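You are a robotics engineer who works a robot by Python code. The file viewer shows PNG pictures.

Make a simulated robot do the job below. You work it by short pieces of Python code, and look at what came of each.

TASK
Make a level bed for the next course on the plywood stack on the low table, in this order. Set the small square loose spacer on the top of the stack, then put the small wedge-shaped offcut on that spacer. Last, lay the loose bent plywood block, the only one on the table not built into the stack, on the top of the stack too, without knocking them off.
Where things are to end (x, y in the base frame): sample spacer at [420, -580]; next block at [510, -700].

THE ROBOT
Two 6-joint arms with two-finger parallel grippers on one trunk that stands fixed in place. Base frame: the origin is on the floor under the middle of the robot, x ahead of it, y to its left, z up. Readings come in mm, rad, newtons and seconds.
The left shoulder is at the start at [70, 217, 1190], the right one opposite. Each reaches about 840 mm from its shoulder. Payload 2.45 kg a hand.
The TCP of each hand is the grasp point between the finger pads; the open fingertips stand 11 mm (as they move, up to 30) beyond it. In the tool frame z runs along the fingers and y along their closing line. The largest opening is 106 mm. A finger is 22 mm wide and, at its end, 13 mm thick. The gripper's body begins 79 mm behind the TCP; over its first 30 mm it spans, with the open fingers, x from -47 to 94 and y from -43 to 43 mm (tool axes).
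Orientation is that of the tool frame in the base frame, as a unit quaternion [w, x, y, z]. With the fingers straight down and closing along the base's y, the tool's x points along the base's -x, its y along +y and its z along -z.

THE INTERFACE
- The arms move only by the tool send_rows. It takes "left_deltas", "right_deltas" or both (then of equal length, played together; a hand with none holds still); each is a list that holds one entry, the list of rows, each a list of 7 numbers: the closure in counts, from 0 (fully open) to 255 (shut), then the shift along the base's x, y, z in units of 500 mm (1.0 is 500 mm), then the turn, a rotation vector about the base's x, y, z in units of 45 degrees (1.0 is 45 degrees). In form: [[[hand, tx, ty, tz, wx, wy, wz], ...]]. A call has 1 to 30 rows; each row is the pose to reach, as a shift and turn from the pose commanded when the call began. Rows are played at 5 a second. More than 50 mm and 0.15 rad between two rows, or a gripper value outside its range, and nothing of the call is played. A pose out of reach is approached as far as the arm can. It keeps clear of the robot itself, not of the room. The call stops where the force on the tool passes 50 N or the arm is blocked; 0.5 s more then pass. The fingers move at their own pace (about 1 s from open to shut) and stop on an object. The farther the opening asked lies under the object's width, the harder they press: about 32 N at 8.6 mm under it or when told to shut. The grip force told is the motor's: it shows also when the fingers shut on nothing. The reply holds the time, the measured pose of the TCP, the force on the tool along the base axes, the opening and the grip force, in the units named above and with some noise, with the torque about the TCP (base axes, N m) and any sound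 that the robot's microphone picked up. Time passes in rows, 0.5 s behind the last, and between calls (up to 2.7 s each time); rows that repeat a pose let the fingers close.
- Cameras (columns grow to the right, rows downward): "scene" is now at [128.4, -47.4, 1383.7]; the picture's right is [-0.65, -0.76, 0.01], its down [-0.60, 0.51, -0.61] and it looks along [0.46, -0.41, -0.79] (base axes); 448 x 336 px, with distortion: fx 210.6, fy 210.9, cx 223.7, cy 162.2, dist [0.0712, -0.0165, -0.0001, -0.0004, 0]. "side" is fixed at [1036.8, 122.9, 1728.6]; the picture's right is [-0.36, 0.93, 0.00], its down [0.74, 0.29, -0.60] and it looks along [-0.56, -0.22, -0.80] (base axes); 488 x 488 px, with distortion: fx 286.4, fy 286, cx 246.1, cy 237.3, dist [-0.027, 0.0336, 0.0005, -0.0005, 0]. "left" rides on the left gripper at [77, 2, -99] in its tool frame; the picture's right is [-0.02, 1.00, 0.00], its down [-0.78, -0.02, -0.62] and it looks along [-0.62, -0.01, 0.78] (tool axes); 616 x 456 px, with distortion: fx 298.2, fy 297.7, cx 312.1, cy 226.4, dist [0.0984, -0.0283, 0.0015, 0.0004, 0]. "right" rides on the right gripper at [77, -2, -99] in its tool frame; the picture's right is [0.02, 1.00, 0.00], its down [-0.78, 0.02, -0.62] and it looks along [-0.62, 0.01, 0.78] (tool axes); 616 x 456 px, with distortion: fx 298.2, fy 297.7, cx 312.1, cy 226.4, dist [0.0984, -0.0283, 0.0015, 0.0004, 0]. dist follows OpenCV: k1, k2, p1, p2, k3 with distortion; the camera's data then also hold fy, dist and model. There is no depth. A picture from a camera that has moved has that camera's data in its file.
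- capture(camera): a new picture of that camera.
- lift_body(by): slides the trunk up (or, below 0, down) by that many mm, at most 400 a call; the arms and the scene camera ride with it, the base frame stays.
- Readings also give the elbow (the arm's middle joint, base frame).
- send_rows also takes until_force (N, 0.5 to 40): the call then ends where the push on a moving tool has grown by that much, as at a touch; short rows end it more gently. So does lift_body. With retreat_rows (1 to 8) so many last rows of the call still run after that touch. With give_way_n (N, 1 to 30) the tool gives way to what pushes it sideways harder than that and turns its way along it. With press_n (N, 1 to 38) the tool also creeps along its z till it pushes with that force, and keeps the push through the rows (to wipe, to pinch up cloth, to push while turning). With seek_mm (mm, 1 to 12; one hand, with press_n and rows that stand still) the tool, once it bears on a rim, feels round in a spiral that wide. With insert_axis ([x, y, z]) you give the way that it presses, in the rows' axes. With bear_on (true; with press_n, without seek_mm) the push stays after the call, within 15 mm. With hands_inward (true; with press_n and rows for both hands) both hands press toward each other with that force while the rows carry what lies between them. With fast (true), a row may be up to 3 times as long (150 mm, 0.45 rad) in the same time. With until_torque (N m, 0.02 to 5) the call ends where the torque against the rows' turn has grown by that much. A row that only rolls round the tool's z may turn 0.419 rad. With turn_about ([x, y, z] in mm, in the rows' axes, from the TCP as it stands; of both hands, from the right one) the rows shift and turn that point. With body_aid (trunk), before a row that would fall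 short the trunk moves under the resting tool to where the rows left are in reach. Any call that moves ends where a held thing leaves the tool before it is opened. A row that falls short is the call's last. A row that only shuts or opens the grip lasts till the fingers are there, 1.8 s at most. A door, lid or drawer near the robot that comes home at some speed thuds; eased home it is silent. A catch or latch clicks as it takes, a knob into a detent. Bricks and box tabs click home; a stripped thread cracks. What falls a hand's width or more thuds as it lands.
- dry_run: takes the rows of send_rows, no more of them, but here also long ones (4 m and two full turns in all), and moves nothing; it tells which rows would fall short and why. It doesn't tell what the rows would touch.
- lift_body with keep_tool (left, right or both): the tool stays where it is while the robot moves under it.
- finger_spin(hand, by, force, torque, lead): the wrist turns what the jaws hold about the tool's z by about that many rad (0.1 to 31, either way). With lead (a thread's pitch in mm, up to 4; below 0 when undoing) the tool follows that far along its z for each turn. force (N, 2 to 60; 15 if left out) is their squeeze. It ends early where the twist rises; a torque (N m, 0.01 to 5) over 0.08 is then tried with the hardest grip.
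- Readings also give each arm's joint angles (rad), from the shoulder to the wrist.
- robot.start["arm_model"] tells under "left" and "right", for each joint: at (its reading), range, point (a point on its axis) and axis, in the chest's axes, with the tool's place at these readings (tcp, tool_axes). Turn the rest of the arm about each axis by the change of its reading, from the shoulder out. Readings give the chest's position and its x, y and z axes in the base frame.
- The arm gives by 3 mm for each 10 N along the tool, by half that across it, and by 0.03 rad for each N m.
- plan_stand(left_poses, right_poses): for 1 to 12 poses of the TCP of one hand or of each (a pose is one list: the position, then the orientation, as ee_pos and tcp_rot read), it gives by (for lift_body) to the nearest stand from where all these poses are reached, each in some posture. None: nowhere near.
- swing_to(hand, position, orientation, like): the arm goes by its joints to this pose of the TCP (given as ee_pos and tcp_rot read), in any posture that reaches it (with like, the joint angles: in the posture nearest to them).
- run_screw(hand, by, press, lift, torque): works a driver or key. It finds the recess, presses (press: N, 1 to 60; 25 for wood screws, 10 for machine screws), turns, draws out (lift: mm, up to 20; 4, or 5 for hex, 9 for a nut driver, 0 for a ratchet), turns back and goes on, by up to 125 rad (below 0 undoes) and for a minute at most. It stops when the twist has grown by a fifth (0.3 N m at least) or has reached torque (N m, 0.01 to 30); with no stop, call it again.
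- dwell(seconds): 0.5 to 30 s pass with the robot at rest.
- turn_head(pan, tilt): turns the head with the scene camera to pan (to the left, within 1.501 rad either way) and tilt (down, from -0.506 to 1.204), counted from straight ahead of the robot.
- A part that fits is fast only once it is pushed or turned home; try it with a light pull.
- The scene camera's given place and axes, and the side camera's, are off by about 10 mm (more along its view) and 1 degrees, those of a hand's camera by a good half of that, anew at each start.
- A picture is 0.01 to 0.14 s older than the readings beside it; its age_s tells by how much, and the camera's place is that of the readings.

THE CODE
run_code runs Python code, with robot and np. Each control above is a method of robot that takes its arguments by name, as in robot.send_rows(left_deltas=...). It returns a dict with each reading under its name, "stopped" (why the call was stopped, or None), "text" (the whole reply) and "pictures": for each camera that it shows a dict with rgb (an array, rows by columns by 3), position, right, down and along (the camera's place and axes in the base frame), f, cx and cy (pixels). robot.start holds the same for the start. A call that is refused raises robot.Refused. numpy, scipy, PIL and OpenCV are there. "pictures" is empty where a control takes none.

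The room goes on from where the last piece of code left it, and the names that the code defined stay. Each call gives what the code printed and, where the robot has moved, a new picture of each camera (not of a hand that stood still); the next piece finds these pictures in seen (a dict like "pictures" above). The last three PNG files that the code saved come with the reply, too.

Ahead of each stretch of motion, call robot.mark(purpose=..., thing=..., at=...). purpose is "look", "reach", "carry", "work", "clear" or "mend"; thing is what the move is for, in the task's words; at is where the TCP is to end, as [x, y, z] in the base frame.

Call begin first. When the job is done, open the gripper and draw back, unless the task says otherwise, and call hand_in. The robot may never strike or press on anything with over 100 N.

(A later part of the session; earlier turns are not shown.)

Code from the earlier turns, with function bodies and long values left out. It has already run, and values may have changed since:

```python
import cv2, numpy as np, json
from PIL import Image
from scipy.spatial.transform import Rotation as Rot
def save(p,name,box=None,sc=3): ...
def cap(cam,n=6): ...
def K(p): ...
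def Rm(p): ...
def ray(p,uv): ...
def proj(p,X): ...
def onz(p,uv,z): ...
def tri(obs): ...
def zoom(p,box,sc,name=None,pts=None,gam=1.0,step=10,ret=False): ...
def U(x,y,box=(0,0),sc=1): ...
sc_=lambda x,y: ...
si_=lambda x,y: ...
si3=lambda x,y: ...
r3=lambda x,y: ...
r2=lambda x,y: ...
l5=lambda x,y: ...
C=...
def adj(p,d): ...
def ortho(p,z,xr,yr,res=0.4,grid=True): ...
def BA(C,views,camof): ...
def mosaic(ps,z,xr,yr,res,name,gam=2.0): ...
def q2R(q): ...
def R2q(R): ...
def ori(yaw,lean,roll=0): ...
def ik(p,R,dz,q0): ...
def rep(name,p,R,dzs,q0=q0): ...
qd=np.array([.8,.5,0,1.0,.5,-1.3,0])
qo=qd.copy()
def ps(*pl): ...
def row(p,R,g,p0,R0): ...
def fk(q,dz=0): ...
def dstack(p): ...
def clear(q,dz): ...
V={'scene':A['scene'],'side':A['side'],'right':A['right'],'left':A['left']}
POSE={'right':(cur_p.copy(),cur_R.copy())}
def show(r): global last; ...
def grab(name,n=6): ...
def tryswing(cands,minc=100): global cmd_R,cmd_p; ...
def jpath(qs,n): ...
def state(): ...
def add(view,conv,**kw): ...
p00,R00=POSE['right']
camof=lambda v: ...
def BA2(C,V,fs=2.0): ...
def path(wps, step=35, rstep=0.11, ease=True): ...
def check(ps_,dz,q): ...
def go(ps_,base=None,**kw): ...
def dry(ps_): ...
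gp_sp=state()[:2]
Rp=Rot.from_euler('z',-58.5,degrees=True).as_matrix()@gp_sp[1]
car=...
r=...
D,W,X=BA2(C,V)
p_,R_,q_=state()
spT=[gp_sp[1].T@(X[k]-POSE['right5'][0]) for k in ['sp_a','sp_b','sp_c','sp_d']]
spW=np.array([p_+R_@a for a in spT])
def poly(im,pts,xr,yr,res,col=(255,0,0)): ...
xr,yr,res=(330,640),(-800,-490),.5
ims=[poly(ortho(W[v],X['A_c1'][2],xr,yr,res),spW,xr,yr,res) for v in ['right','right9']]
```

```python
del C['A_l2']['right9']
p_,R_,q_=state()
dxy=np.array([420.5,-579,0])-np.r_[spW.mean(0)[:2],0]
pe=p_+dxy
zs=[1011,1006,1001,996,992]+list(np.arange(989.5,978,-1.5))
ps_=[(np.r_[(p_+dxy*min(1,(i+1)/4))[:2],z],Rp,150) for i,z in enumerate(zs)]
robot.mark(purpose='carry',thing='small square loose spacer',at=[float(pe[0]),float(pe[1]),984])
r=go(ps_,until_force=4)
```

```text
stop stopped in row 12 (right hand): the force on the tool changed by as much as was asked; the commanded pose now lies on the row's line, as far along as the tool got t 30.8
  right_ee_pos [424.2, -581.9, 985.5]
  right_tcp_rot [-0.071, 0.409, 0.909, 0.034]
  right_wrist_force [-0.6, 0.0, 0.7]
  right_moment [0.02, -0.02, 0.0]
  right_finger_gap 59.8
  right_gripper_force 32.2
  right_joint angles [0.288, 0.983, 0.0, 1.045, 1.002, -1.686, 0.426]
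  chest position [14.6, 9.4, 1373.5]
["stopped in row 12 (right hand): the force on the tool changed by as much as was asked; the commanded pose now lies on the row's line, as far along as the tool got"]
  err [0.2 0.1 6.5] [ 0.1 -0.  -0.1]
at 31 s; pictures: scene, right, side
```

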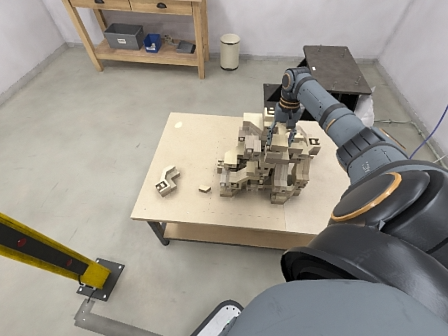

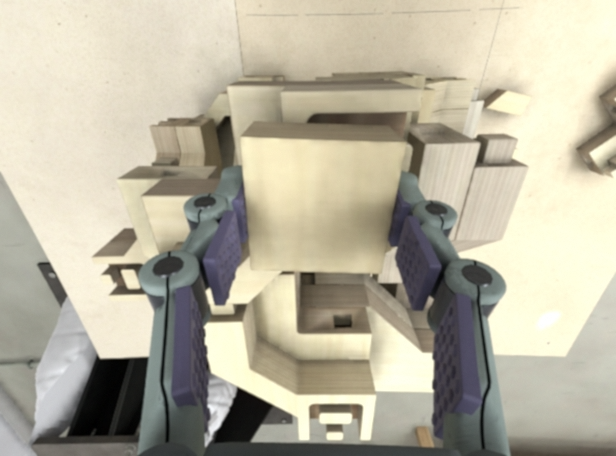

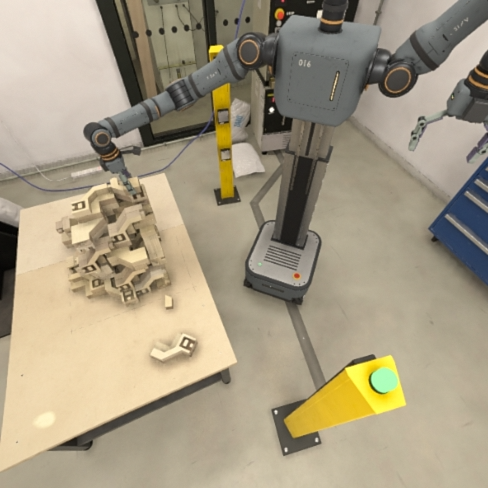

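```python
p_,R_,q_=state();sp_place=(p_.copy(),R_.copy());grab('right10')
pw=np.array([658.8,-375.7,567]);Rw=ori(-150,-9)
up=path([(p_,R_,45),(p_+[2,0,45],R_,45)],step=20)
tr=path([(p_+[2,0,45],R_,45),([550,-485,1036],ori(-100,-5),80),(pw+[3,3,462],Rw,110)],step=35,rstep=.135)
q=check(up+tr,185,q_)
for dz in [100,0,-100,-215]: print(clear(q,dz))
q,e=ik(pw,Rw,-215,q);print(e,clear(q,-215))
if dry(up+tr):
    robot.mark(purpose='clear',thing='small square loose spacer',at=(p_+[2,0,45]).tolist())
    r=go([(p_,R_,45)]+up);grab('right11')
    robot.mark(purpose='reach',thing='small wedge-shaped offcut',at=pw.tolist())
    r=go(tr);grab('right12')
    save(V['right11'],'a.png',None,2);save(V['right12'],'b.png',None,2)
```

```text
[ 424.6 -581.9  994.2] e0.0 [0.29, 0.99, 1.07, 1.01, -1.7, 0.44] [353. 258.  44. 155.]
[ 425.2 -581.9 1008.7] e0.0 [0.29, 1.02, 1.09, 1.04, -1.72, 0.46] [357. 273.  59. 169.]
[ 425.9 -581.9 1023.2] e0.0 [0.29, 1.04, 1.12, 1.06, -1.75, 0.48] [361. 288.  73. 183.]
[ 426.2 -581.9 1030.5] e0.0 [0.29, 1.06, 1.13, 1.08, -1.76, 0.48] [363. 295.  80. 191.]
[ 436.9 -574.5 1031.5] e0.0 [0.33, 1.02, 1.13, 1.04, -1.77, 0.57] [358. 294.  81. 191.]
[ 454.6 -561.9 1032.8] e0.0 [0.38, 0.97, 1.13, 0.98, -1.79, 0.71] [351. 293.  83. 191.]
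[ 472.2 -548.8 1033.9] e0.0 [0.44, 0.92, 1.12, 0.92, -1.8, 0.85] [344. 291.  85. 195.]
[ 489.6 -535.4 1034.8] e0.0 [0.48, 0.87, 1.12, 0.87, -1.8, 0.98] [339. 290.  91. 203.]
[ 506.8 -521.7 1035.4] e0.0 [0.53, 0.82, 1.11, 0.81, -1.81, 1.12] [335. 289. 102. 216.]
[ 523.8 -507.6 1035.8] e0.0 [0.57, 0.76, 1.1, 0.75, -1.81, 1.26] [332. 287. 114. 224.]
[ 540.7 -493.2 1036. ] e0.0 [0.61, 0.71, 1.09, 0.68, -1.8, 1.4] [330. 287. 115. 232.]
[ 557.4 -478.4 1036. ] e0.0 [0.65, 0.66, 1.07, 0.63, -1.8, 1.53] [329. 288. 121. 243.]
[ 573.9 -463.3 1035.7] e0.0 [0.69, 0.61, 1.04, 0.59, -1.78, 1.66] [329. 291. 130. 257.]
[ 590.3 -447.7 1035.1] e0.0 [0.72, 0.56, 1.01, 0.54, -1.76, 1.79] [331. 294. 142. 272.]
[ 606.5 -431.7 1034.2] e0.0 [0.76, 0.52, 0.98, 0.5, -1.74, 1.93] [333. 299. 156. 287.]
[ 622.5 -415.3 1033. ] e0.0 [0.79, 0.47, 0.95, 0.46, -1.71, 2.06] [337. 305. 172. 303.]
[ 638.3 -398.5 1031.6] e0.0 [0.83, 0.42, 0.9, 0.41, -1.67, 2.2] [342. 313. 189. 319.]
[ 654.  -381.4 1029.9] e0.0 [0.87, 0.38, 0.86, 0.36, -1.64, 2.33] [349. 323. 207. 334.]
[ 661.8 -372.7 1029. ] e0.0 [0.89, 0.35, 0.83, 0.34, -1.62, 2.4] [354. 328. 217. 342.]
[293.8 254.1 188.8 294.5]
[243.3 169.6 124.7 254.1]
[227.7 114.   94.  194. ]
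[227.7  90.6  74.7 172. ]
2.0695452876203785e-13 [231.8  58.8  65.7 158.9]
19 every row is in reach
stop None t 32.7
  right_ee_pos [426.4, -582.4, 1028.8]
  right_tcp_rot [-0.07, 0.408, 0.91, 0.035]
  right_wrist_force [-1.1, -0.6, -1.3]
  right_moment [-0.01, 0.03, 0.0]
  right_finger_gap 86.7
  right_gripper_force 0.1
  right_joint angles [0.29, 1.059, 0.0, 1.122, 1.079, -1.754, 0.473]
  chest position [14.9, 9.7, 1373.6]
[]
  err [ 0.2 -0.5 -1.7] [ 0.1 -0.2  0.1]
stop None t 36.4
  right_ee_pos [661.9, -372.4, 1031.0]
  right_tcp_rot [-0.018, 0.963, 0.26, 0.072]
  right_wrist_force [-0.1, -0.1, 0.5]
  right_moment [0.01, 0.0, -0.02]
  right_finger_gap 61.5
  right_gripper_force 0.1
  right_joint angles [0.876, 0.356, 0.0, 0.853, 0.34, -1.634, 2.402]
  chest position [16.3, 9.7, 1373.7]
[]
  err [0.1 0.3 2. ] [-0.4  0.3  0.2]
at 36 s; pictures: scene, right, side, a.png, b.png
```

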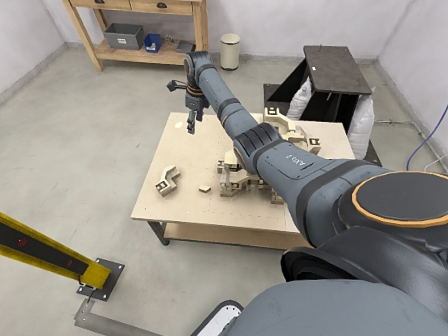

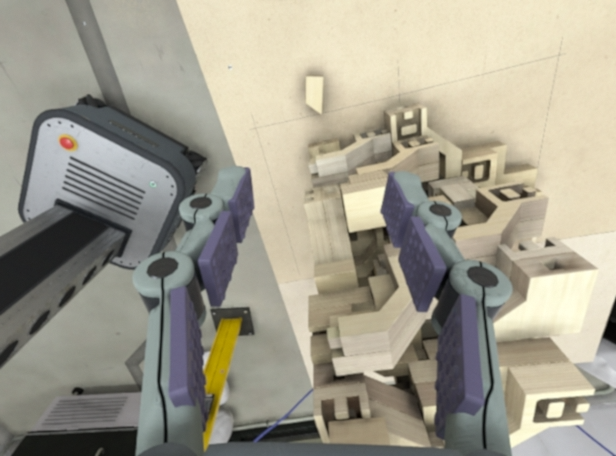

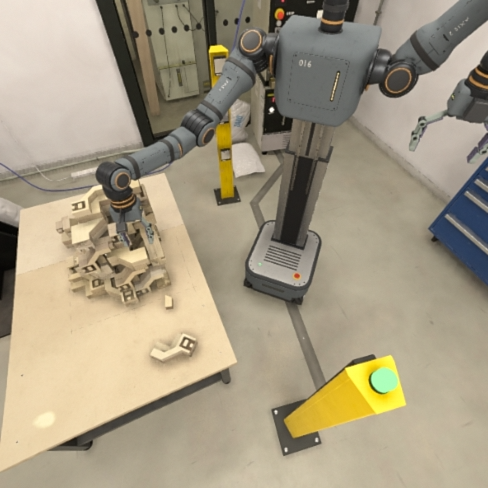

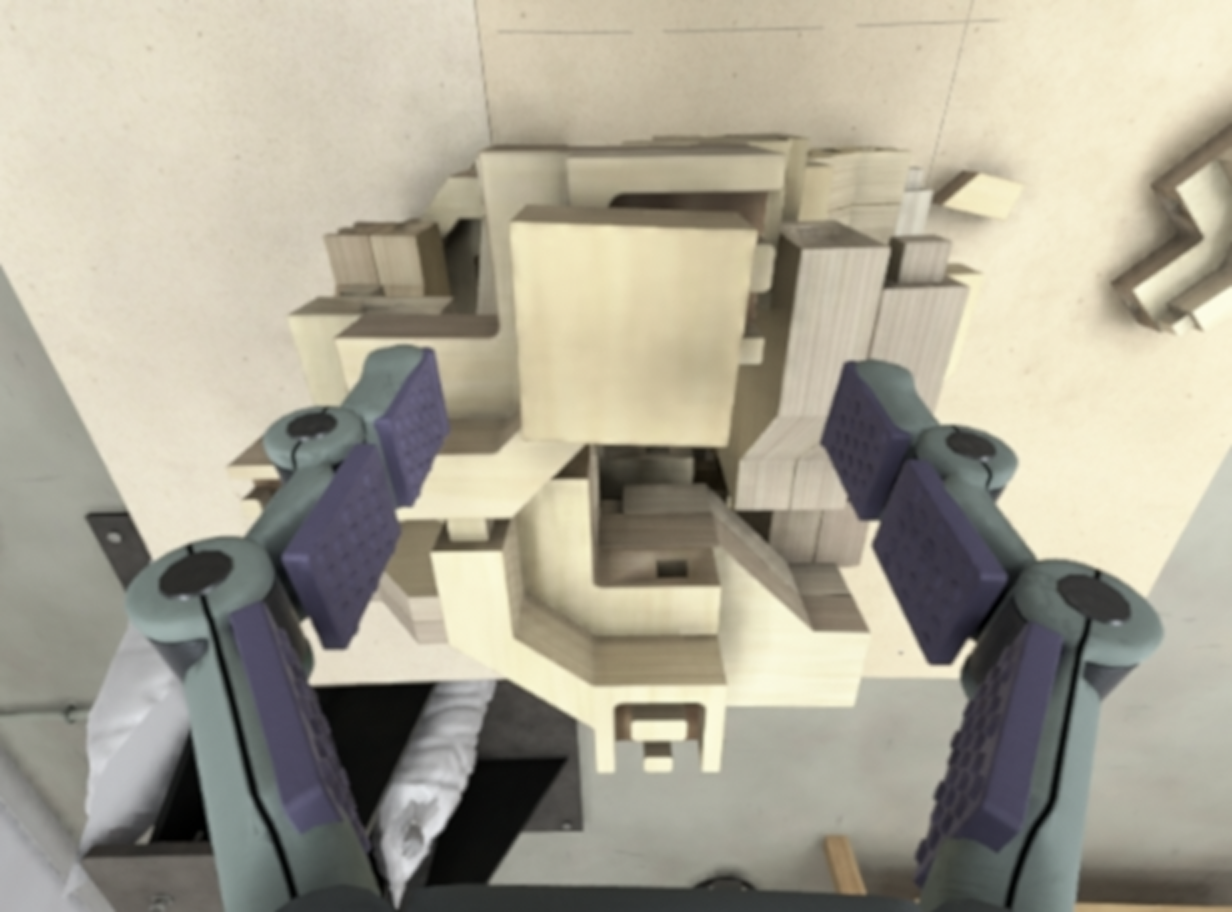

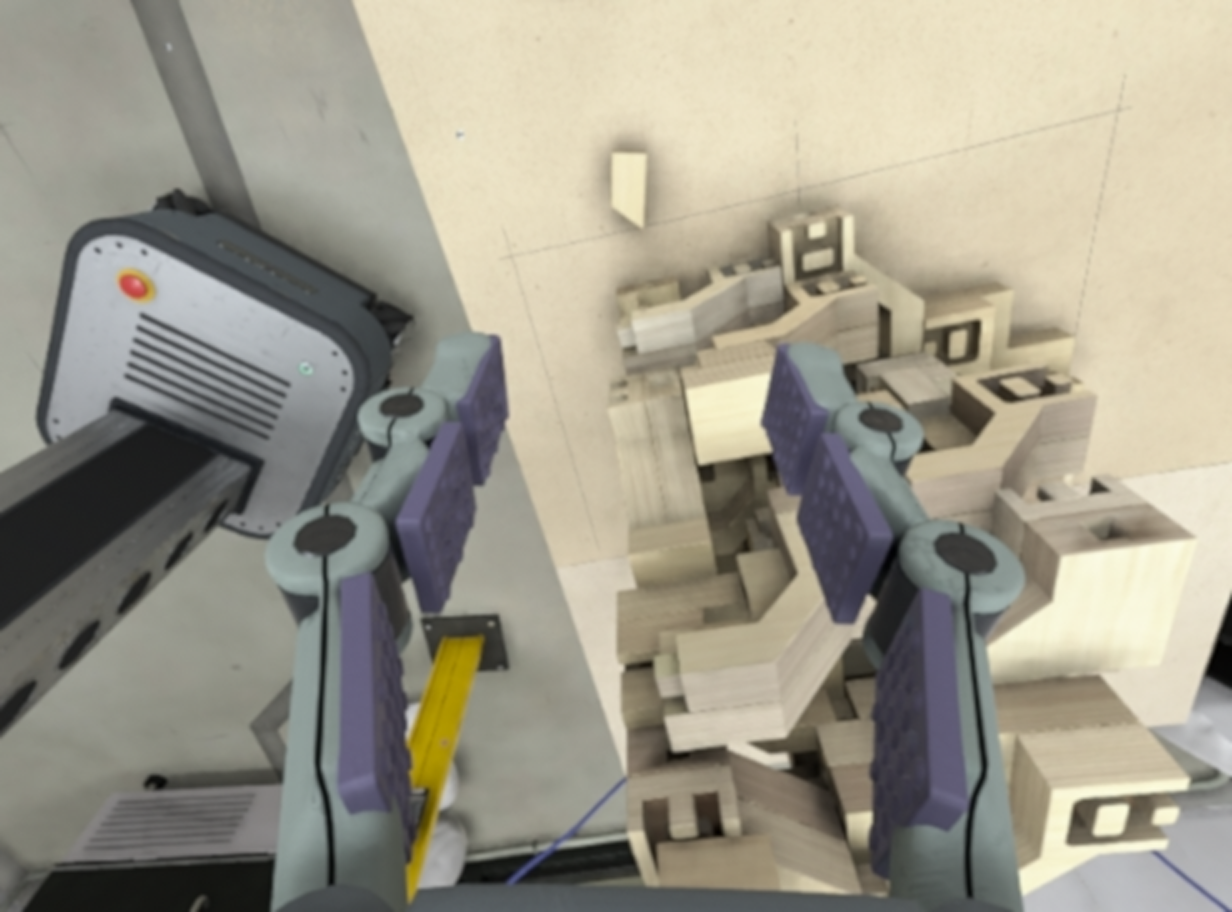

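```python
robot.mark(purpose='reach',thing='small wedge-shaped offcut',at=pw.tolist())
r=robot.lift_body(by=-400);show(r);grab('right13')
w=adj(V['right13'],D['right'])
zoom(w,(0,0,616,456),2,'a.png',proj(w,[X[k] for k in ['w1','w2','w3','w4','base1']]))
save(cap('side'),'b.png',(40,130,260,350),4);save(cap('scene'),'c.png',(90,0,380,220),4)
```

```text
stop None t 42.0
  right_ee_pos [660.7, -371.9, 631.1]
  right_tcp_rot [-0.019, 0.963, 0.26, 0.073]
  right_wrist_force [0.2, 0.6, 0.0]
  right_moment [0.01, -0.01, 0.0]
  right_finger_gap 61.5
  right_gripper_force 0.1
  right_joint angles [0.899, 0.346, 0.0, 0.817, 0.33, -1.62, 2.396]
  chest position [11.9, 6.7, 974.4]
at 42 s; pictures: scene, right, left, side, a.png, b.png, c.png
```

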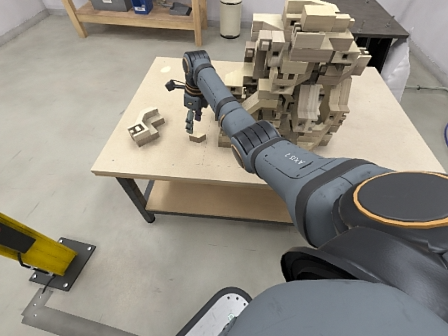

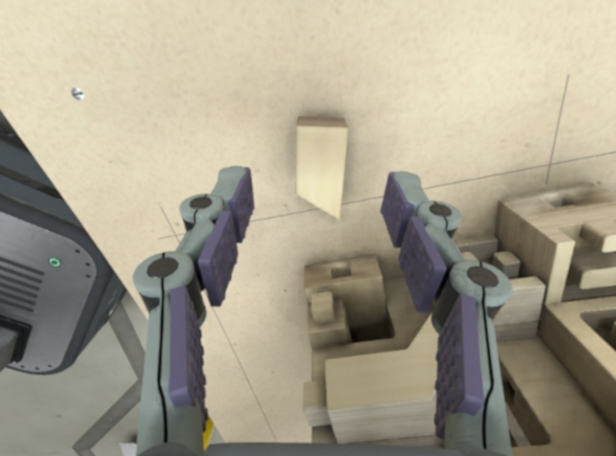

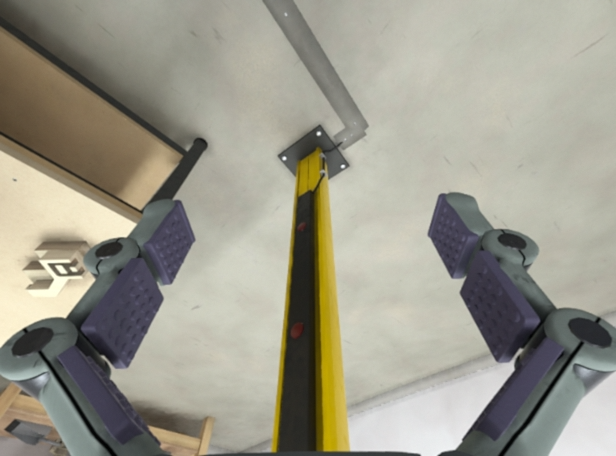

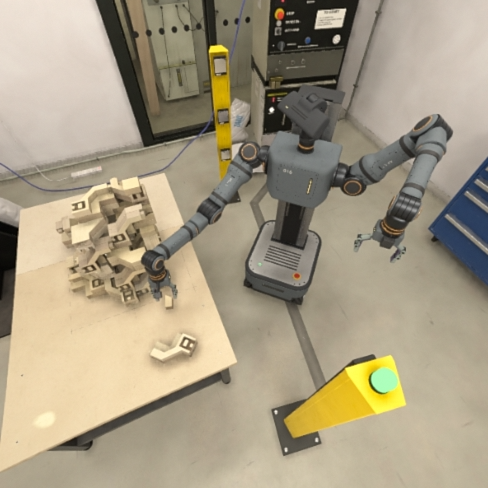

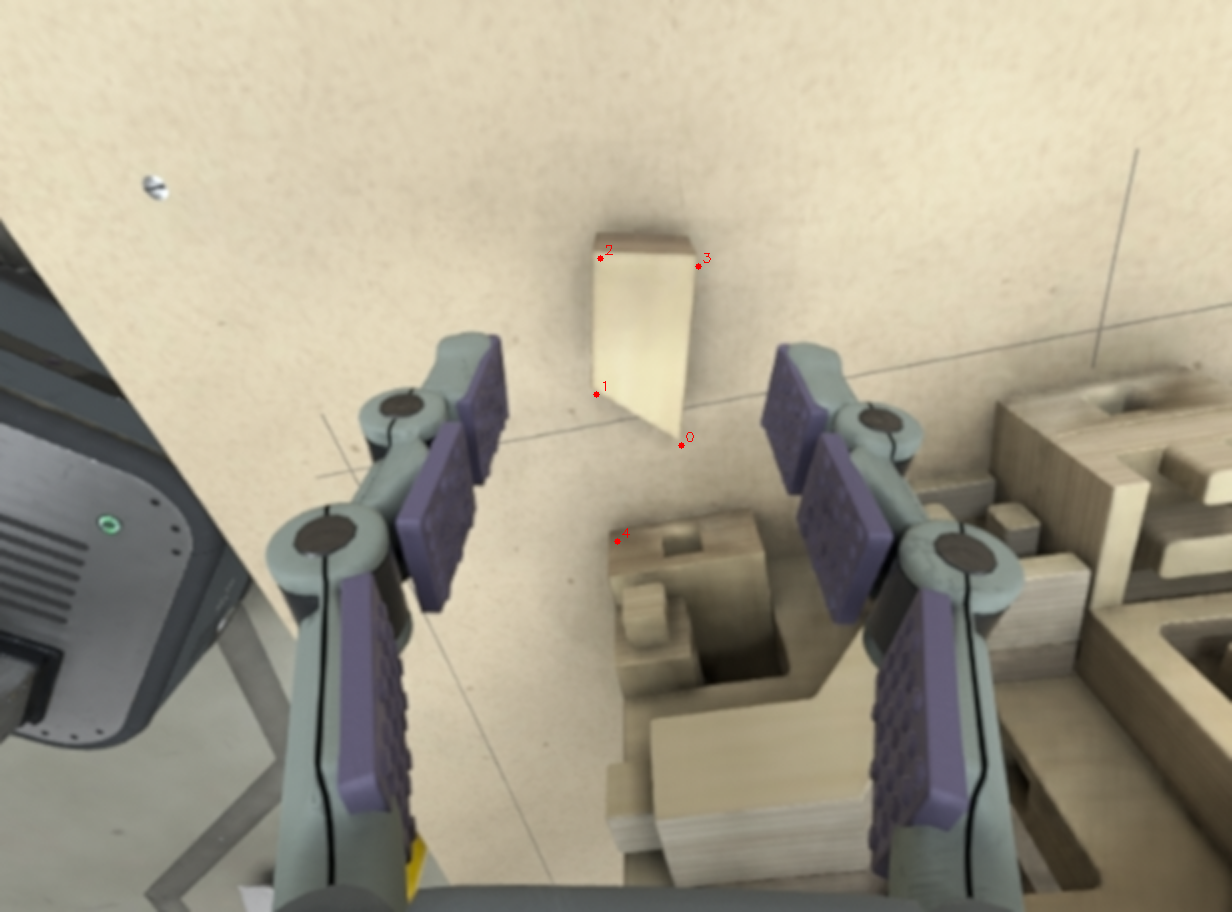

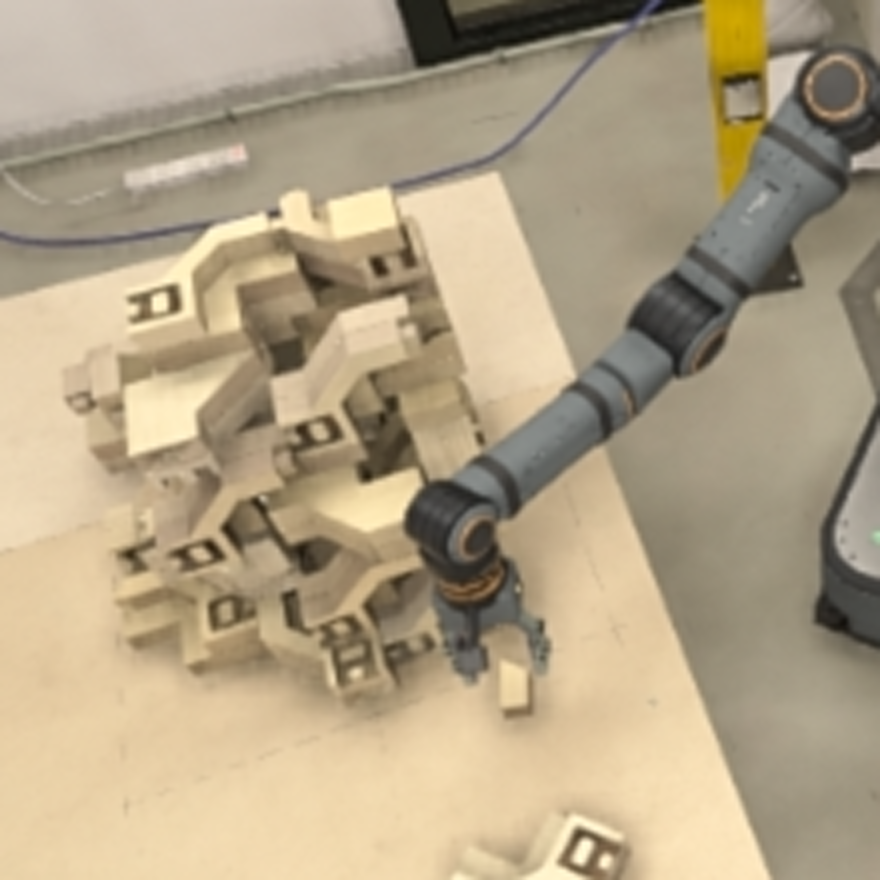

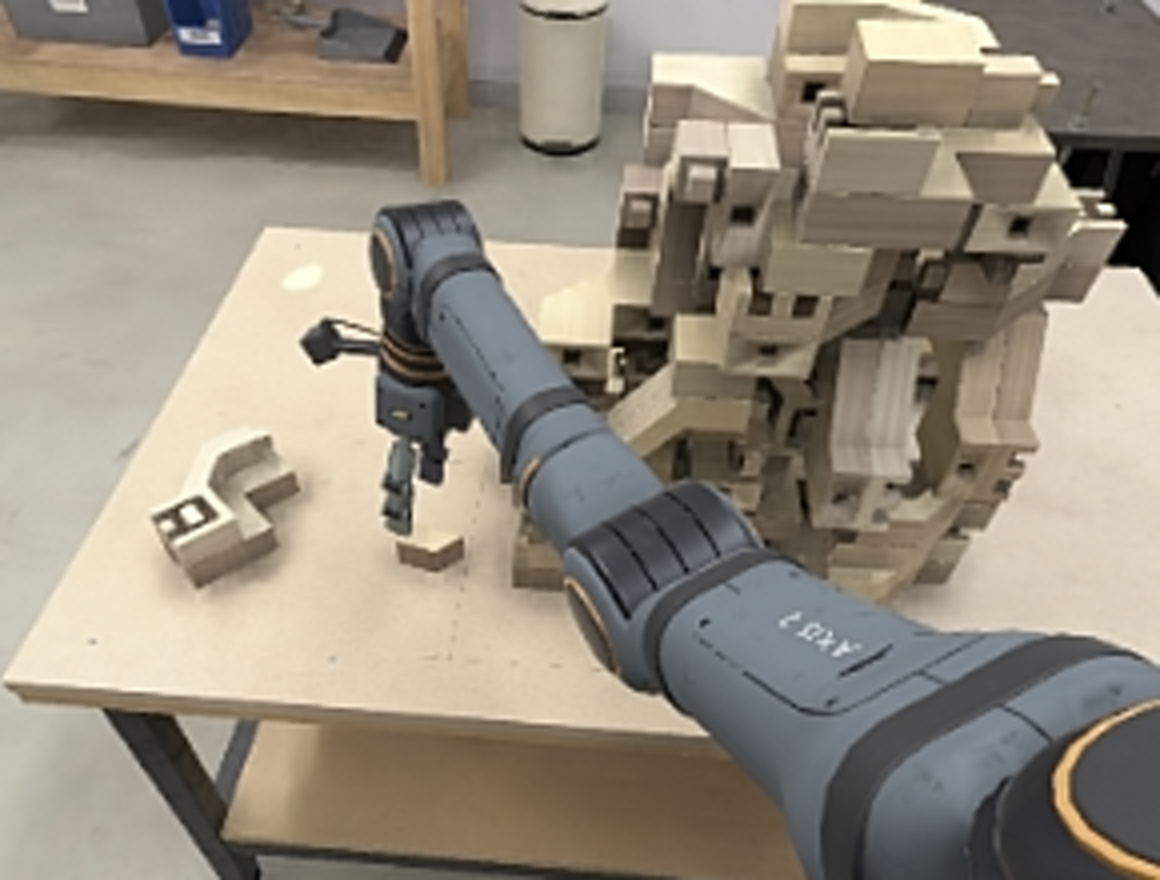

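```python
wp=np.array([onz(w,r2(*uv),561) for uv in [(680,440),(593,388),(594,251),(696,253)]]);print(wp)
def centroid(P):
    x,y=P[:,0],P[:,1];x2,y2=np.roll(x,-1),np.roll(y,-1);c=x*y2-x2*y
    return np.array([((x+x2)*c).sum(),((y+y2)*c).sum()])/(3*c.sum()),abs(c.sum()/2)
wc,_=centroid(wp);d=(wp[3]-wp[0]+wp[2]-wp[1])[:2];yaw=np.degrees(np.arctan2(d[1],d[0]));d/=np.linalg.norm(d);n=np.array([-d[1],d[0]])
pw=np.r_[d*(wc@d-0.5)+n*(wp[:,:2]@n).mean(),567];Rw=ori(yaw-180,-9);print(wc,yaw,pw)
p_,R_,q_=state()
ap=path([(p_,R_,110),(pw+[0,0,25],Rw,120),(pw,Rw,125)],step=16)
if dry(ap):
    robot.mark(purpose='reach',thing='small wedge-shaped offcut',at=pw.tolist())
    r=go(ap+[(pw,Rw,225)]);grab('right14');gp_w=state()[:2]
    if 22<r['right_finger_gap']<33 and abs(r['right_wrist_force'][2])<15:
        robot.mark(purpose='carry',thing='small wedge-shaped offcut',at=[424,-582,1017])
        p_,R_,q_=state()
        r=go([(p_+[0,0,z],R_,225) for z in [8,25,50,70,80]])
```

```text
[[ 638.9 -402.9  561. ]
 [ 639.7 -368.9  561. ]
 [ 675.4 -348.1  561. ]
 [ 690.1 -372.6  561. ]]
[ 661.2 -374. ] 30.459297147833208 [ 660.3 -373.6  567. ]
6 every row is in reach
stop None t 45.2
  right_ee_pos [662.3, -374.9, 567.9]
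  right_tcp_rot [-0.02, 0.962, 0.263, 0.077]
  right_wrist_force [0.0, 0.4, 1.0]
  right_moment [0.01, 0.01, 0.0]
  right_finger_gap 29.8
  right_gripper_force 31.6
  right_joint angles [0.908, 0.325, 0.0, 0.607, 0.321, -1.419, 2.34]
  chest position [11.9, 6.8, 974.4]
[]
  err [ 2.  -1.3  0.9] [-0.  -0.2  0.1]
stop stopped in row 5 (right hand): the held thing left the tool; the commanded pose is now the measured one t 46.9
  right_ee_pos [661.2, -374.6, 649.7]
  right_tcp_rot [-0.019, 0.962, 0.262, 0.077]
  right_wrist_force [0.4, -1.2, -0.4]
  right_moment [0.0, -0.02, 0.03]
  right_finger_gap 12.4
  right_gripper_force 0.1
  right_joint angles [0.908, 0.358, 0.0, 0.852, 0.342, -1.655, 2.396]
  chest position [11.9, 6.8, 974.4]
['stopped in row 5 (right hand): the held thing left the tool; the commanded pose is now the measured one']
  err [-1.1  0.3  1.8] [-0.1 -0.  -0.1]
at 47 s; pictures: scene, right, side
```

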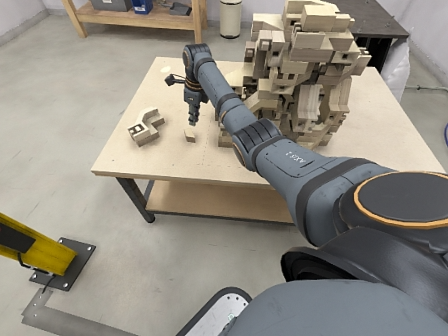

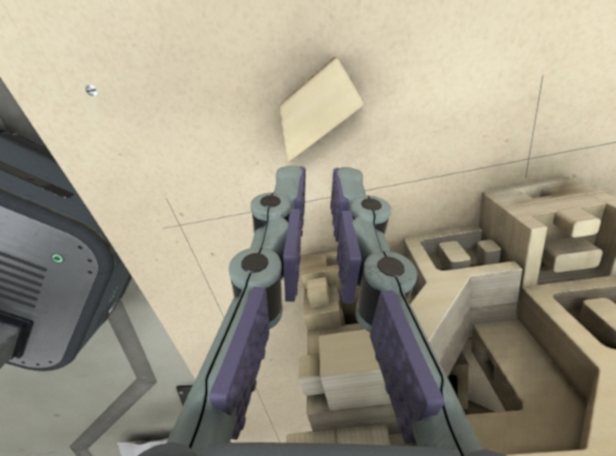

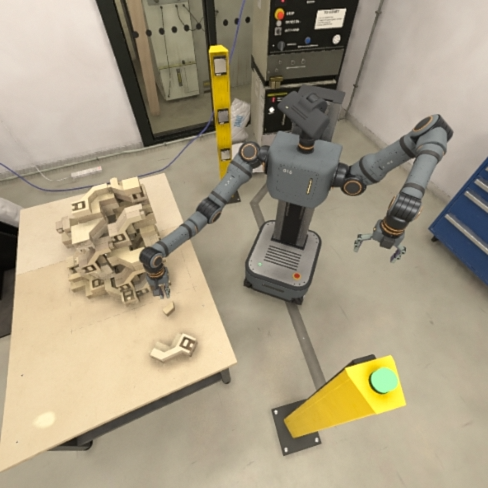

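```python
print(r['text'])
grab('right15');w=adj(V['right15'],D['right'])
save(V['right14'],'a.png',(160,60,470,330),4)
zoom(w,(250,35,400,185),6,'b.png',gam=2)
s1=cap('side');s2=cap('scene')
Image.fromarray(np.hstack([zoom(s1,(145,280,195,330),12,ret=True),zoom(s2,(165,110,215,160),12,ret=True)])).save('c.png')
```

```text
time_s: 46.9
left_ee_pos: [398.9, 341.0, 961.2]
left_tcp_rot: [0.0, 0.0, 1.0, -0.002]
left_wrist_force: [1.0, -0.1, -0.5]
left_moment: [0.03, 0.05, 0.01]
left_finger_gap: 106.1
left_gripper_force: 0.0
left_joint angles: [0.117, 2.56, 0.0, 1.951, 2.545, -1.358, 0.204]
left_elbow: [67.9, 379.1, 1223.7]
right_ee_pos: [661.2, -374.6, 649.7]
right_tcp_rot: [-0.019, 0.962, 0.262, 0.077]
right_wrist_force: [0.4, -1.2, -0.4]
right_moment: [0.0, -0.02, 0.03]
right_finger_gap: 12.4
right_gripper_force: 0.1
right_joint angles: [0.908, 0.358, 0.0, 0.852, 0.342, -1.655, 2.396]
right_elbow: [313.6, -321.2, 824.7]
right joints allow a turn about the tool's z of: [0.524, -5.236]
trunk travel left (down, up): [-446.0, 494.0]
chest position: [11.9, 6.8, 974.4]
chest axes: [[0.9999, 0.0077, -0.012], [-0.0078, 0.9999, -0.0076], [0.0119, 0.0077, 0.9999]]
head pan, tilt: [-0.721, 0.906]
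stopped in row 5 (right hand): the held thing left the tool; the commanded pose is now the measured one
at 47 s; pictures: a.png, b.png, c.png
```

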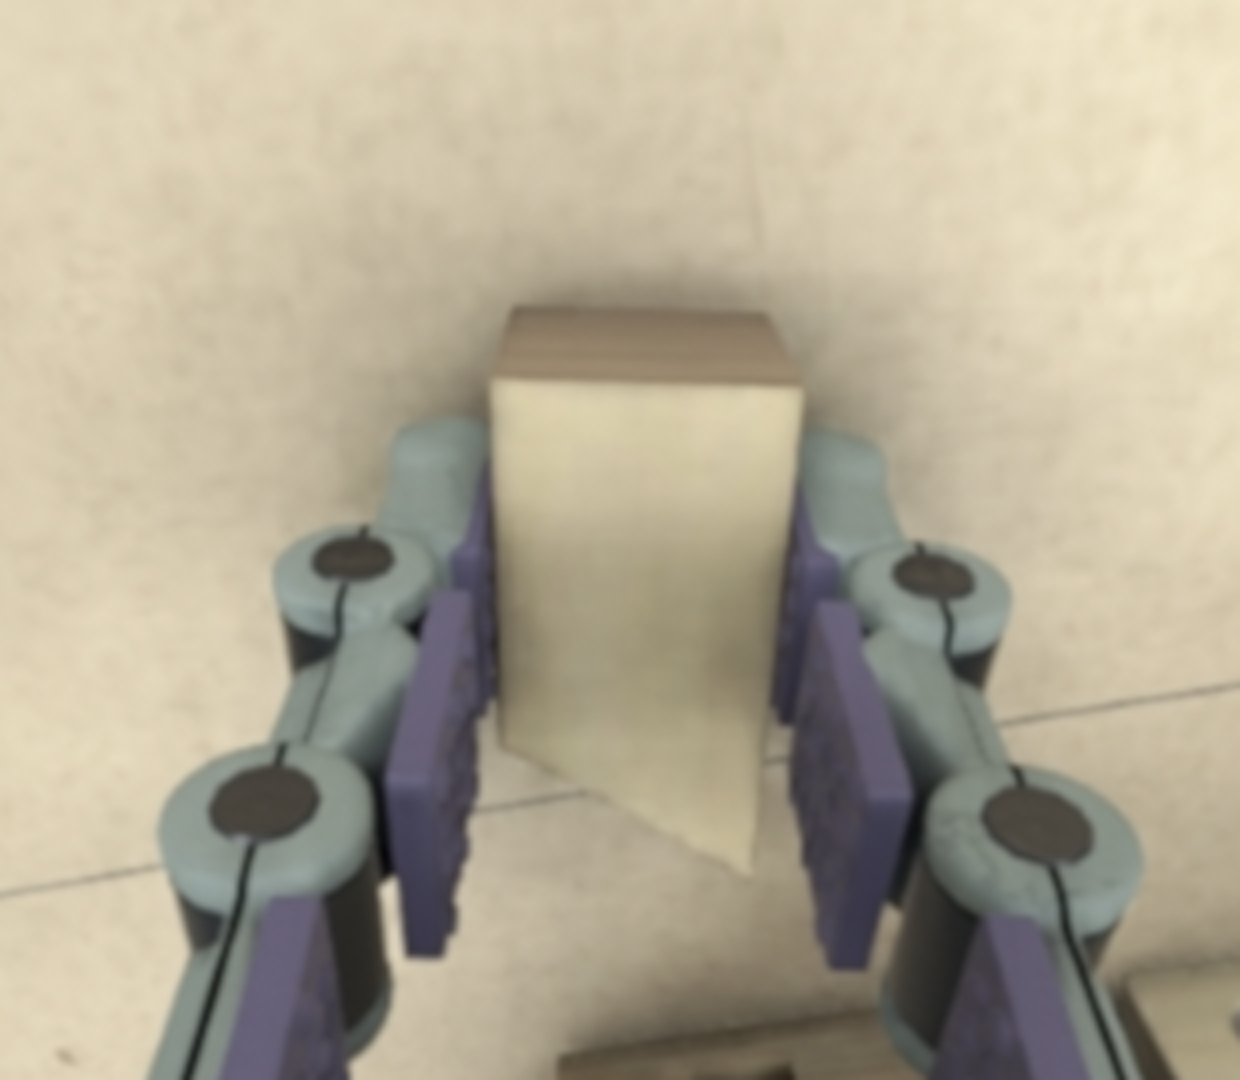

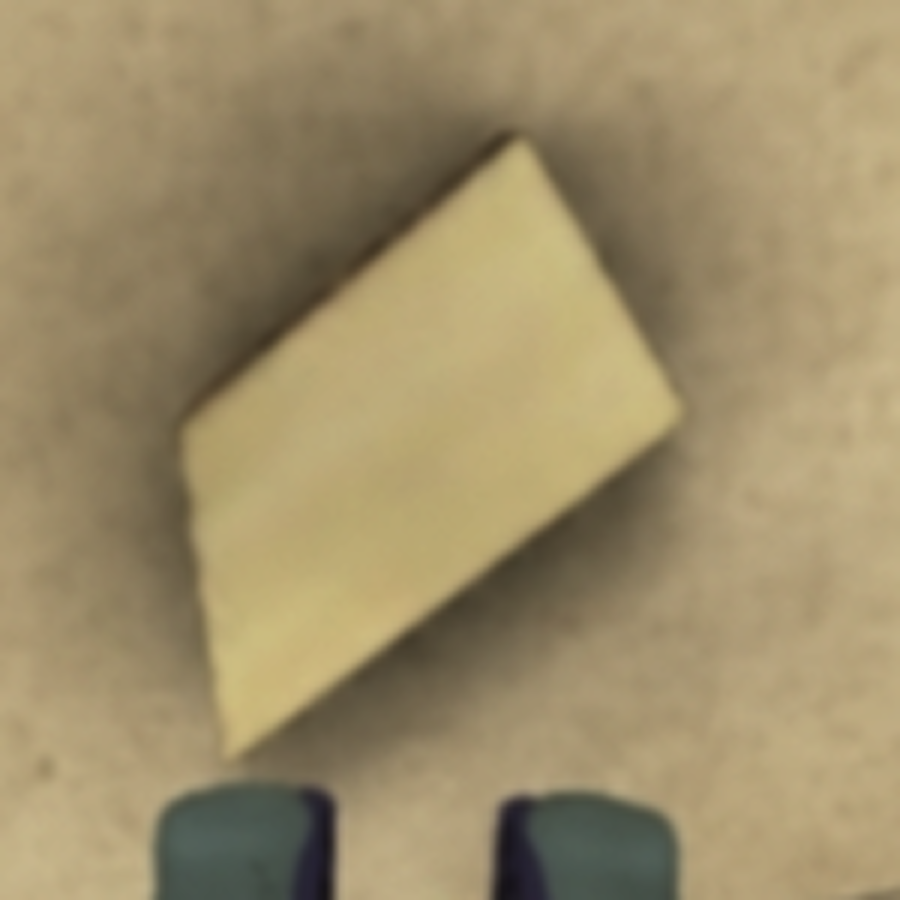

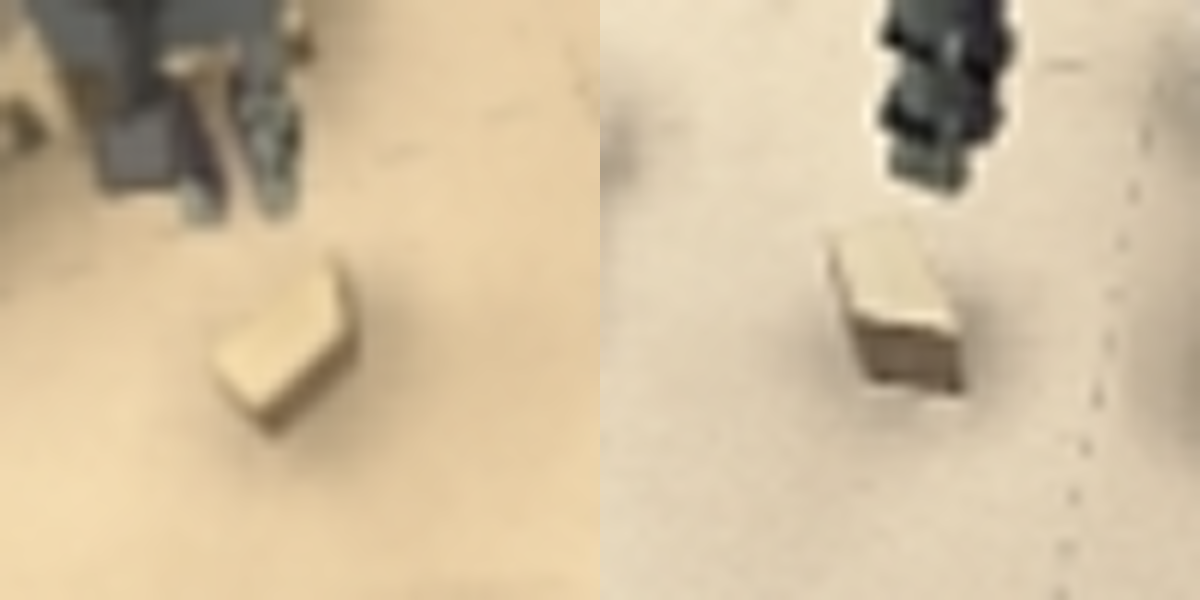

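```python
wp=np.array([onz(w,U(*uv,(250,35),6),561) for uv in [(226,765),(181,430),(523,134),(686,412)]]);print(wp)
print(tri([(w,U(181,430,(250,35),6)),(adj(s1,D['side']),U(338,315,(145,280),12)),(adj(s2,D['scene']),U(853-600,312,(165,110),12))]))
wc,_=centroid(wp);d=(wp[3]-wp[0]+wp[2]-wp[1])[:2];yaw=np.degrees(np.arctan2(d[1],d[0]));d/=np.linalg.norm(d);n=np.array([-d[1],d[0]])
print(wc,yaw,wp[:,:2]@d,wp[:,:2]@n)
p_,R_,q_=state()
for l in [9,12,15,18,22]:
    pw=np.r_[d*(wc@d+2-15*np.sin(np.radians(l)))+n*(wp[:,:2]@n).mean(),565]
    rep('out%d'%l,pw,ori(yaw-180,-l),[-215],qo)
    rep('in%d'%l,pw,ori(yaw,l),[-215],qd)
for y in [-48,-93,-138,42,132]:
    rep('pl%d'%y,[421,-579,1050],ori(y,13),[185,270],qd)
```

```text
[[ 649.7 -358.6  561. ]
 [ 676.5 -338.1  561. ]
 [ 714.9 -352.4  561. ]
 [ 704.6 -379.3  561. ]]
(array([ 676.1, -339.4,  567.8]), [array([0.7, 3.8]), array([0.6, 0.6]), array([ 0.3, -0.5])])
[ 685.9 -357.8] -20.542914032469024 [734.3 752.1 793.1 792.9] [-107.8  -79.2  -79.1 -107.9]
out9 -215 err 40.1 q [1.22, 0.29, 0.03, 0.25, -1.1, 3.0] elb [ 359.  -292.7  902.7] wr [ 643.1 -381.8  775.6]
in9 -215 err 0.0 q [1.06, 0.23, 0.35, 0.1, -1.26, 0.16] elb [ 347.5 -276.7  857.8] wr [ 654.1 -344.9  779.3]
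out12 -215 err 40.5 q [1.21, 0.28, 0.03, 0.25, -1.07, 3.0] elb [ 358.7 -292.5  901.3] wr [ 642.3 -381.3  772.7]
in12 -215 err 0.0 q [0.92, 0.23, 0.59, 0.11, -1.31, 0.18] elb [ 328.5 -278.2  822.6] wr [ 642.9 -340.7  777.2]
out15 -215 err 42.2 q [1.21, 0.28, 0.03, 0.25, -1.03, 3.0] elb [ 358.3 -292.2  899.7] wr [ 641.3 -380.7  769.6]
in15 -215 err 0.0 q [0.84, 0.23, 0.73, 0.11, -1.32, 0.2] elb [ 314.4 -279.2  802.4] wr [ 631.9 -336.6  774.6]
out18 -215 err 45.1 q [1.2, 0.28, 0.03, 0.26, -1.0, 3.0] elb [ 358.  -291.9  898. ] wr [ 640.3 -380.   766.2]
in18 -215 err 0.0 q [0.77, 0.24, 0.84, 0.11, -1.31, 0.22] elb [ 301.8 -279.9  786.9] wr [ 621.  -332.5  771.3]
out22 -215 err 50.5 q [1.19, 0.28, 0.03, 0.26, -0.95, 3.0] elb [ 357.4 -291.3  895.6] wr [ 638.7 -378.8  761.2]
in22 -215 err 0.0 q [0.69, 0.24, 0.95, 0.1, -1.27, 0.24] elb [ 286.3 -280.6  770.4] wr [ 606.7 -327.2  766.2]
pl-48 185 err 20.8 q [-0.34, 1.57, 1.53, 1.41, -1.14, 0.88] elb [ 115.7 -506.  1368. ] wr [ 417.8 -545.3 1258.3]
pl-48 270 err 0.0 q [-0.33, 1.31, 1.51, 1.16, -1.06, 0.85] elb [  90.8 -495.9 1380.2] wr [ 388.4 -542.7 1261.4]
pl-93 185 err 0.0 q [-0.19, 1.42, 1.57, 1.2, -1.39, 1.67] elb [ 108.3 -503.1 1329.7] wr [ 423.6 -530.3 1261.4]
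pl-93 270 err 0.0 q [-0.04, 1.05, 1.43, 0.84, -1.44, 1.54] elb [ 110.4 -467.5 1314.5] wr [ 423.6 -530.3 1261.4]
pl-138 185 err 0.0 q [0.2, 1.08, 1.38, 0.88, -1.81, 2.22] elb [ 142.9 -470.9 1244.7] wr [ 457.3 -546.4 1261.4]
pl-138 270 err 0.0 q [0.2, 0.91, 1.23, 0.7, -1.67, 2.15] elb [ 151.7 -442.7 1287.8] wr [ 457.3 -546.4 1261.4]
pl42 185 err 11.2 q [-0.36, 1.57, 1.3, 1.9, -1.15, -1.1] elb [ 115.5 -506.  1367.5] wr [ 399.3 -618.2 1259.3]
pl42 270 err 0.0 q [-0.15, 1.21, 1.23, 1.5, -1.19, -1.12] elb [ 100.8 -487.4 1355.3] wr [ 384.7 -611.6 1261.4]
pl132 185 err 0.0 q [0.36, 1.05, 1.09, 1.06, -1.87, -2.69] elb [ 166.2 -466.7 1248.7] wr [ 453.6 -615.3 1261.4]
pl132 270 err 0.0 q [0.39, 0.91, 0.9, 0.9, -1.72, -2.8] elb [ 183.1 -442.2 1302.5] wr [ 453.6 -615.3 1261.4]
at 47 s; pictures: none, as the robot has not moved
```

```python
wr=adj(V['right'],D['right'])
def tooln(uv,x):
    o,d_=ray(wr,uv);o=R00.T@(o-p00);d_=R00.T@d_;return o+d_*(x-o[0])/d_[0]
print(tooln(U(333,792,(250,35),6),10.5),tooln(U(500,800,(250,35),6),10.5))
print(tooln(r2(500,337),10.5),tooln(r2(779,346),10.5),tooln(r2(509,415),-10.5),tooln(r2(762,424),-10.5))
print(tooln(r2(430,350),10.5),tooln(r2(849,365),10.5))
l=15
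pw=np.r_[d*(wc@d+3-15*np.sin(np.radians(l)))+n*(wp[:,:2]@n).mean(),565.5];Rw=ori(yaw,l)
ap=path([(p_,R_,215),((p_+pw)/2+[0,3,32],ori(-85,0),125),(pw+[-4,1.5,45],Rw,120),(pw,Rw,120)],step=16,rstep=.14)
check(ap,-215,q_)
if dry(ap):
    robot.mark(purpose='mend',thing='small wedge-shaped offcut',at=pw.tolist())
    r=go(ap);grab('right16')
```

```text
[10.5 -6.5 30.5] [10.5  6.4 30.1]
[ 10.5 -31.4  26.9] [10.5 31.9 26.9] [-10.5 -31.2  26.3] [-10.5  31.6  25.7]
[ 10.5 -45.1  19.8] [10.5 45.4 19. ]
[ 662.2 -373.6  649.6] e0.0 [0.93, 0.35, 0.81, 0.32, -1.66, 2.31] [226. 108.  83. 181.]
[ 663.8 -372.   649.1] e0.0 [0.97, 0.34, 0.76, 0.3, -1.65, 2.18] [226. 110.  85. 185.]
[ 665.4 -370.4  648.3] e0.0 [1.0, 0.33, 0.7, 0.27, -1.65, 2.04] [227. 113.  88. 189.]
[ 666.9 -368.9  647.2] e0.0 [1.03, 0.31, 0.64, 0.25, -1.64, 1.9] [228. 116.  91. 191.]
[ 668.3 -367.5  645.9] e0.0 [1.07, 0.3, 0.58, 0.22, -1.62, 1.76] [229. 120.  93. 190.]
[ 669.7 -366.1  644.5] e0.0 [1.11, 0.29, 0.51, 0.19, -1.6, 1.63] [231. 123.  96. 187.]
[ 671.  -364.9  642.9] e0.0 [1.15, 0.28, 0.44, 0.16, -1.58, 1.49] [231. 127.  98. 183.]
[ 672.2 -363.7  641.2] e0.0 [1.2, 0.27, 0.35, 0.12, -1.54, 1.36] [231. 132. 100. 178.]
[ 673.4 -362.5  639.4] e0.0 [1.26, 0.25, 0.22, 0.08, -1.48, 1.23] [230. 137. 102. 172.]
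[ 674.4 -361.4  637.6] e0.0 [1.14, 0.25, 0.43, 0.09, -1.55, 1.12] [236. 134. 104. 164.]
[ 675.4 -360.3  635.6] e0.0 [1.08, 0.25, 0.54, 0.09, -1.57, 1.01] [241. 134. 105. 155.]
[ 676.3 -359.1  633.2] e0.0 [1.03, 0.24, 0.63, 0.08, -1.57, 0.89] [245. 133. 106. 146.]
[ 677.1 -358.   630.5] e0.0 [0.98, 0.24, 0.7, 0.08, -1.57, 0.77] [248. 132. 107. 135.]
[ 678.  -357.   627.2] e0.0 [0.94, 0.24, 0.76, 0.08, -1.56, 0.65] [250. 131. 108. 124.]
[ 678.8 -356.2  623.4] e0.0 [0.9, 0.24, 0.81, 0.09, -1.54, 0.53] [252. 129. 107. 112.]
[ 679.8 -355.6  618.9] e0.0 [0.87, 0.24, 0.86, 0.1, -1.52, 0.41] [254. 126. 107. 100.]
[ 680.8 -355.2  613.7] e0.0 [0.83, 0.25, 0.89, 0.12, -1.49, 0.28] [255. 122. 106.  86.]
[ 681.9 -355.2  606.6] e0.0 [0.82, 0.25, 0.89, 0.12, -1.46, 0.21] [256. 118. 104.  79.]
[ 683.2 -355.6  592.8] e0.0 [0.82, 0.24, 0.84, 0.12, -1.41, 0.21] [257. 114. 104.  78.]
[ 684.7 -356.3  574.8] e0.0 [0.83, 0.24, 0.77, 0.11, -1.35, 0.2] [257. 110. 102.  78.]
[ 685.4 -356.7  565.5] e0.0 [0.84, 0.23, 0.72, 0.11, -1.32, 0.2] [257. 109. 101.  78.]
21 right hand would fall short: row 7, 8, 9, 10 (row 7: the arm is stretched; short by 3.0 mm and 0.07 rad; another posture of the arm reaches the last pose; with body_aid the robot looks for a place from which the rows are in reach)
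at 47 s; pictures: scene, side
```

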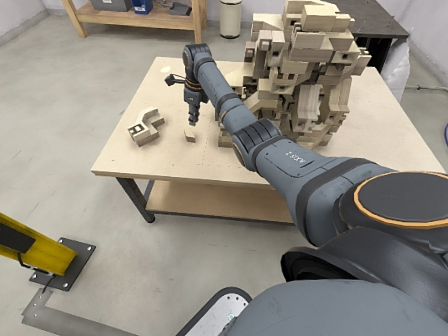

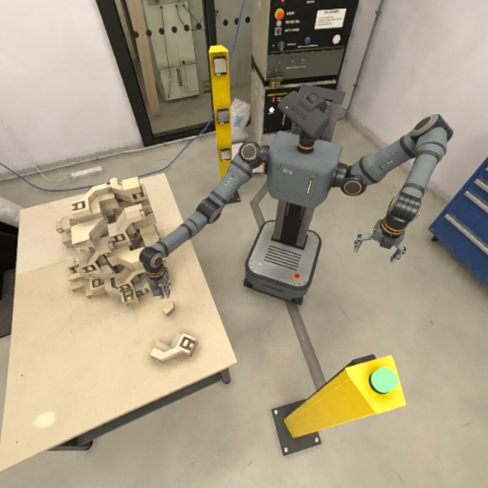

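```python
def tilt(az,a): return Rot.from_rotvec(np.radians(a)*np.array([np.sin(np.radians(az)),-np.cos(np.radians(az)),0])).as_matrix()
pw[2]=566.5
ap=path([(p_,R_,215),((p_+pw)/2+[0,3,28],tilt(0,12)@ori(-85,0),125),(pw+[-4,1.5,42],Rw,120),(pw,Rw,120)],step=16,rstep=.145)
if dry(ap):
    robot.mark(purpose='mend',thing='small wedge-shaped offcut',at=pw.tolist())
    r=go(ap);grab('right16')
```

```text
20 every row is in reach
stop None t 51.5
  right_ee_pos [686.5, -356.4, 564.8]
  right_tcp_rot [0.126, 0.176, 0.976, -0.023]
  right_wrist_force [-0.4, 0.0, 0.8]
  right_moment [0.01, -0.02, 0.03]
  right_finger_gap 57.1
  right_gripper_force 0.0
  right_joint angles [0.845, 0.237, 0.0, 0.728, 0.115, -1.323, 0.195]
  chest position [12.0, 6.9, 974.4]
[]
  err [ 1.1  0.3 -1.7] [0.1 0.3 0.1]
at 52 s; pictures: scene, right, side
```

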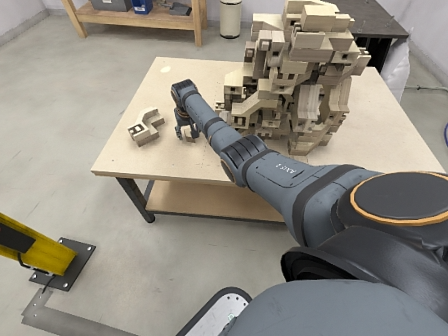

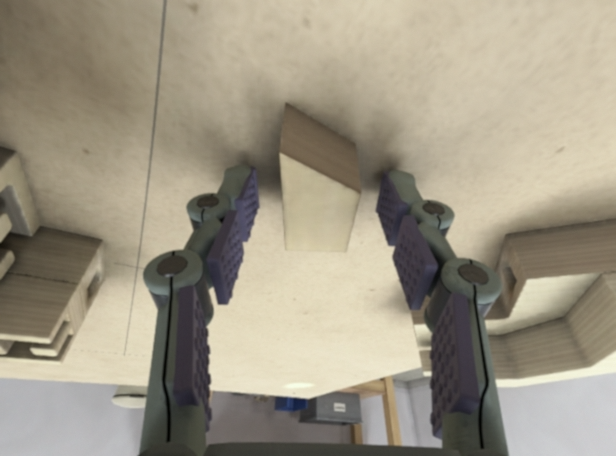

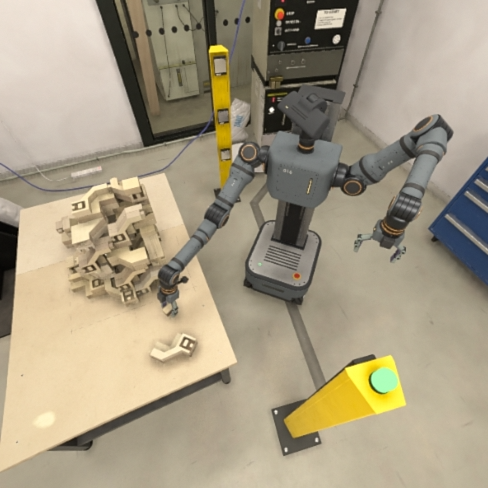

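```python
p_,R_,q_=state()
r=go([(p_,R_,255)]);grab('right17');gp_w=state()[:2]
if 22<r['right_finger_gap']<33 and abs(r['right_wrist_force'][2])<15:
    robot.mark(purpose='carry',thing='small wedge-shaped offcut',at=[421,-579,1016])
    p_,R_,q_=state()
    r=go([(p_+[0,0,z],R_,255) for z in [4,11,21,34,48,62,73,80]]);grab('right18')
    Image.fromarray(np.hstack([zoom(V[v],(200,70,440,310),3,ret=True) for v in ['right17','right18']])).save('a.png')
```

```text
stop None t 52.5
  right_ee_pos [685.2, -357.2, 566.1]
  right_tcp_rot [0.125, 0.175, 0.976, -0.025]
  right_wrist_force [0.0, 0.4, 0.4]
  right_moment [0.0, 0.01, 0.0]
  right_finger_gap 30.1
  right_gripper_force 32.1
  right_joint angles [0.843, 0.237, 0.0, 0.728, 0.113, -1.325, 0.192]
  chest position [12.0, 6.9, 974.4]
[]
  err [-1.3 -0.8  1.3] [-0.2  0.2  0.1]
stop None t 55.4
  right_ee_pos [686.1, -357.7, 645.5]
  right_tcp_rot [0.126, 0.175, 0.976, -0.025]
  right_wrist_force [0.6, 0.1, 0.1]
  right_moment [-0.01, -0.02, -0.03]
  right_finger_gap 30.1
  right_gripper_force 31.8
  right_joint angles [0.86, 0.262, 0.0, 0.942, 0.127, -1.557, 0.201]
  chest position [12.0, 6.8, 974.4]
[]
  err [ 0.9 -0.5 -0.6] [-0.  -0.1  0. ]
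at 55 s; pictures: scene, right, side, a.png
```

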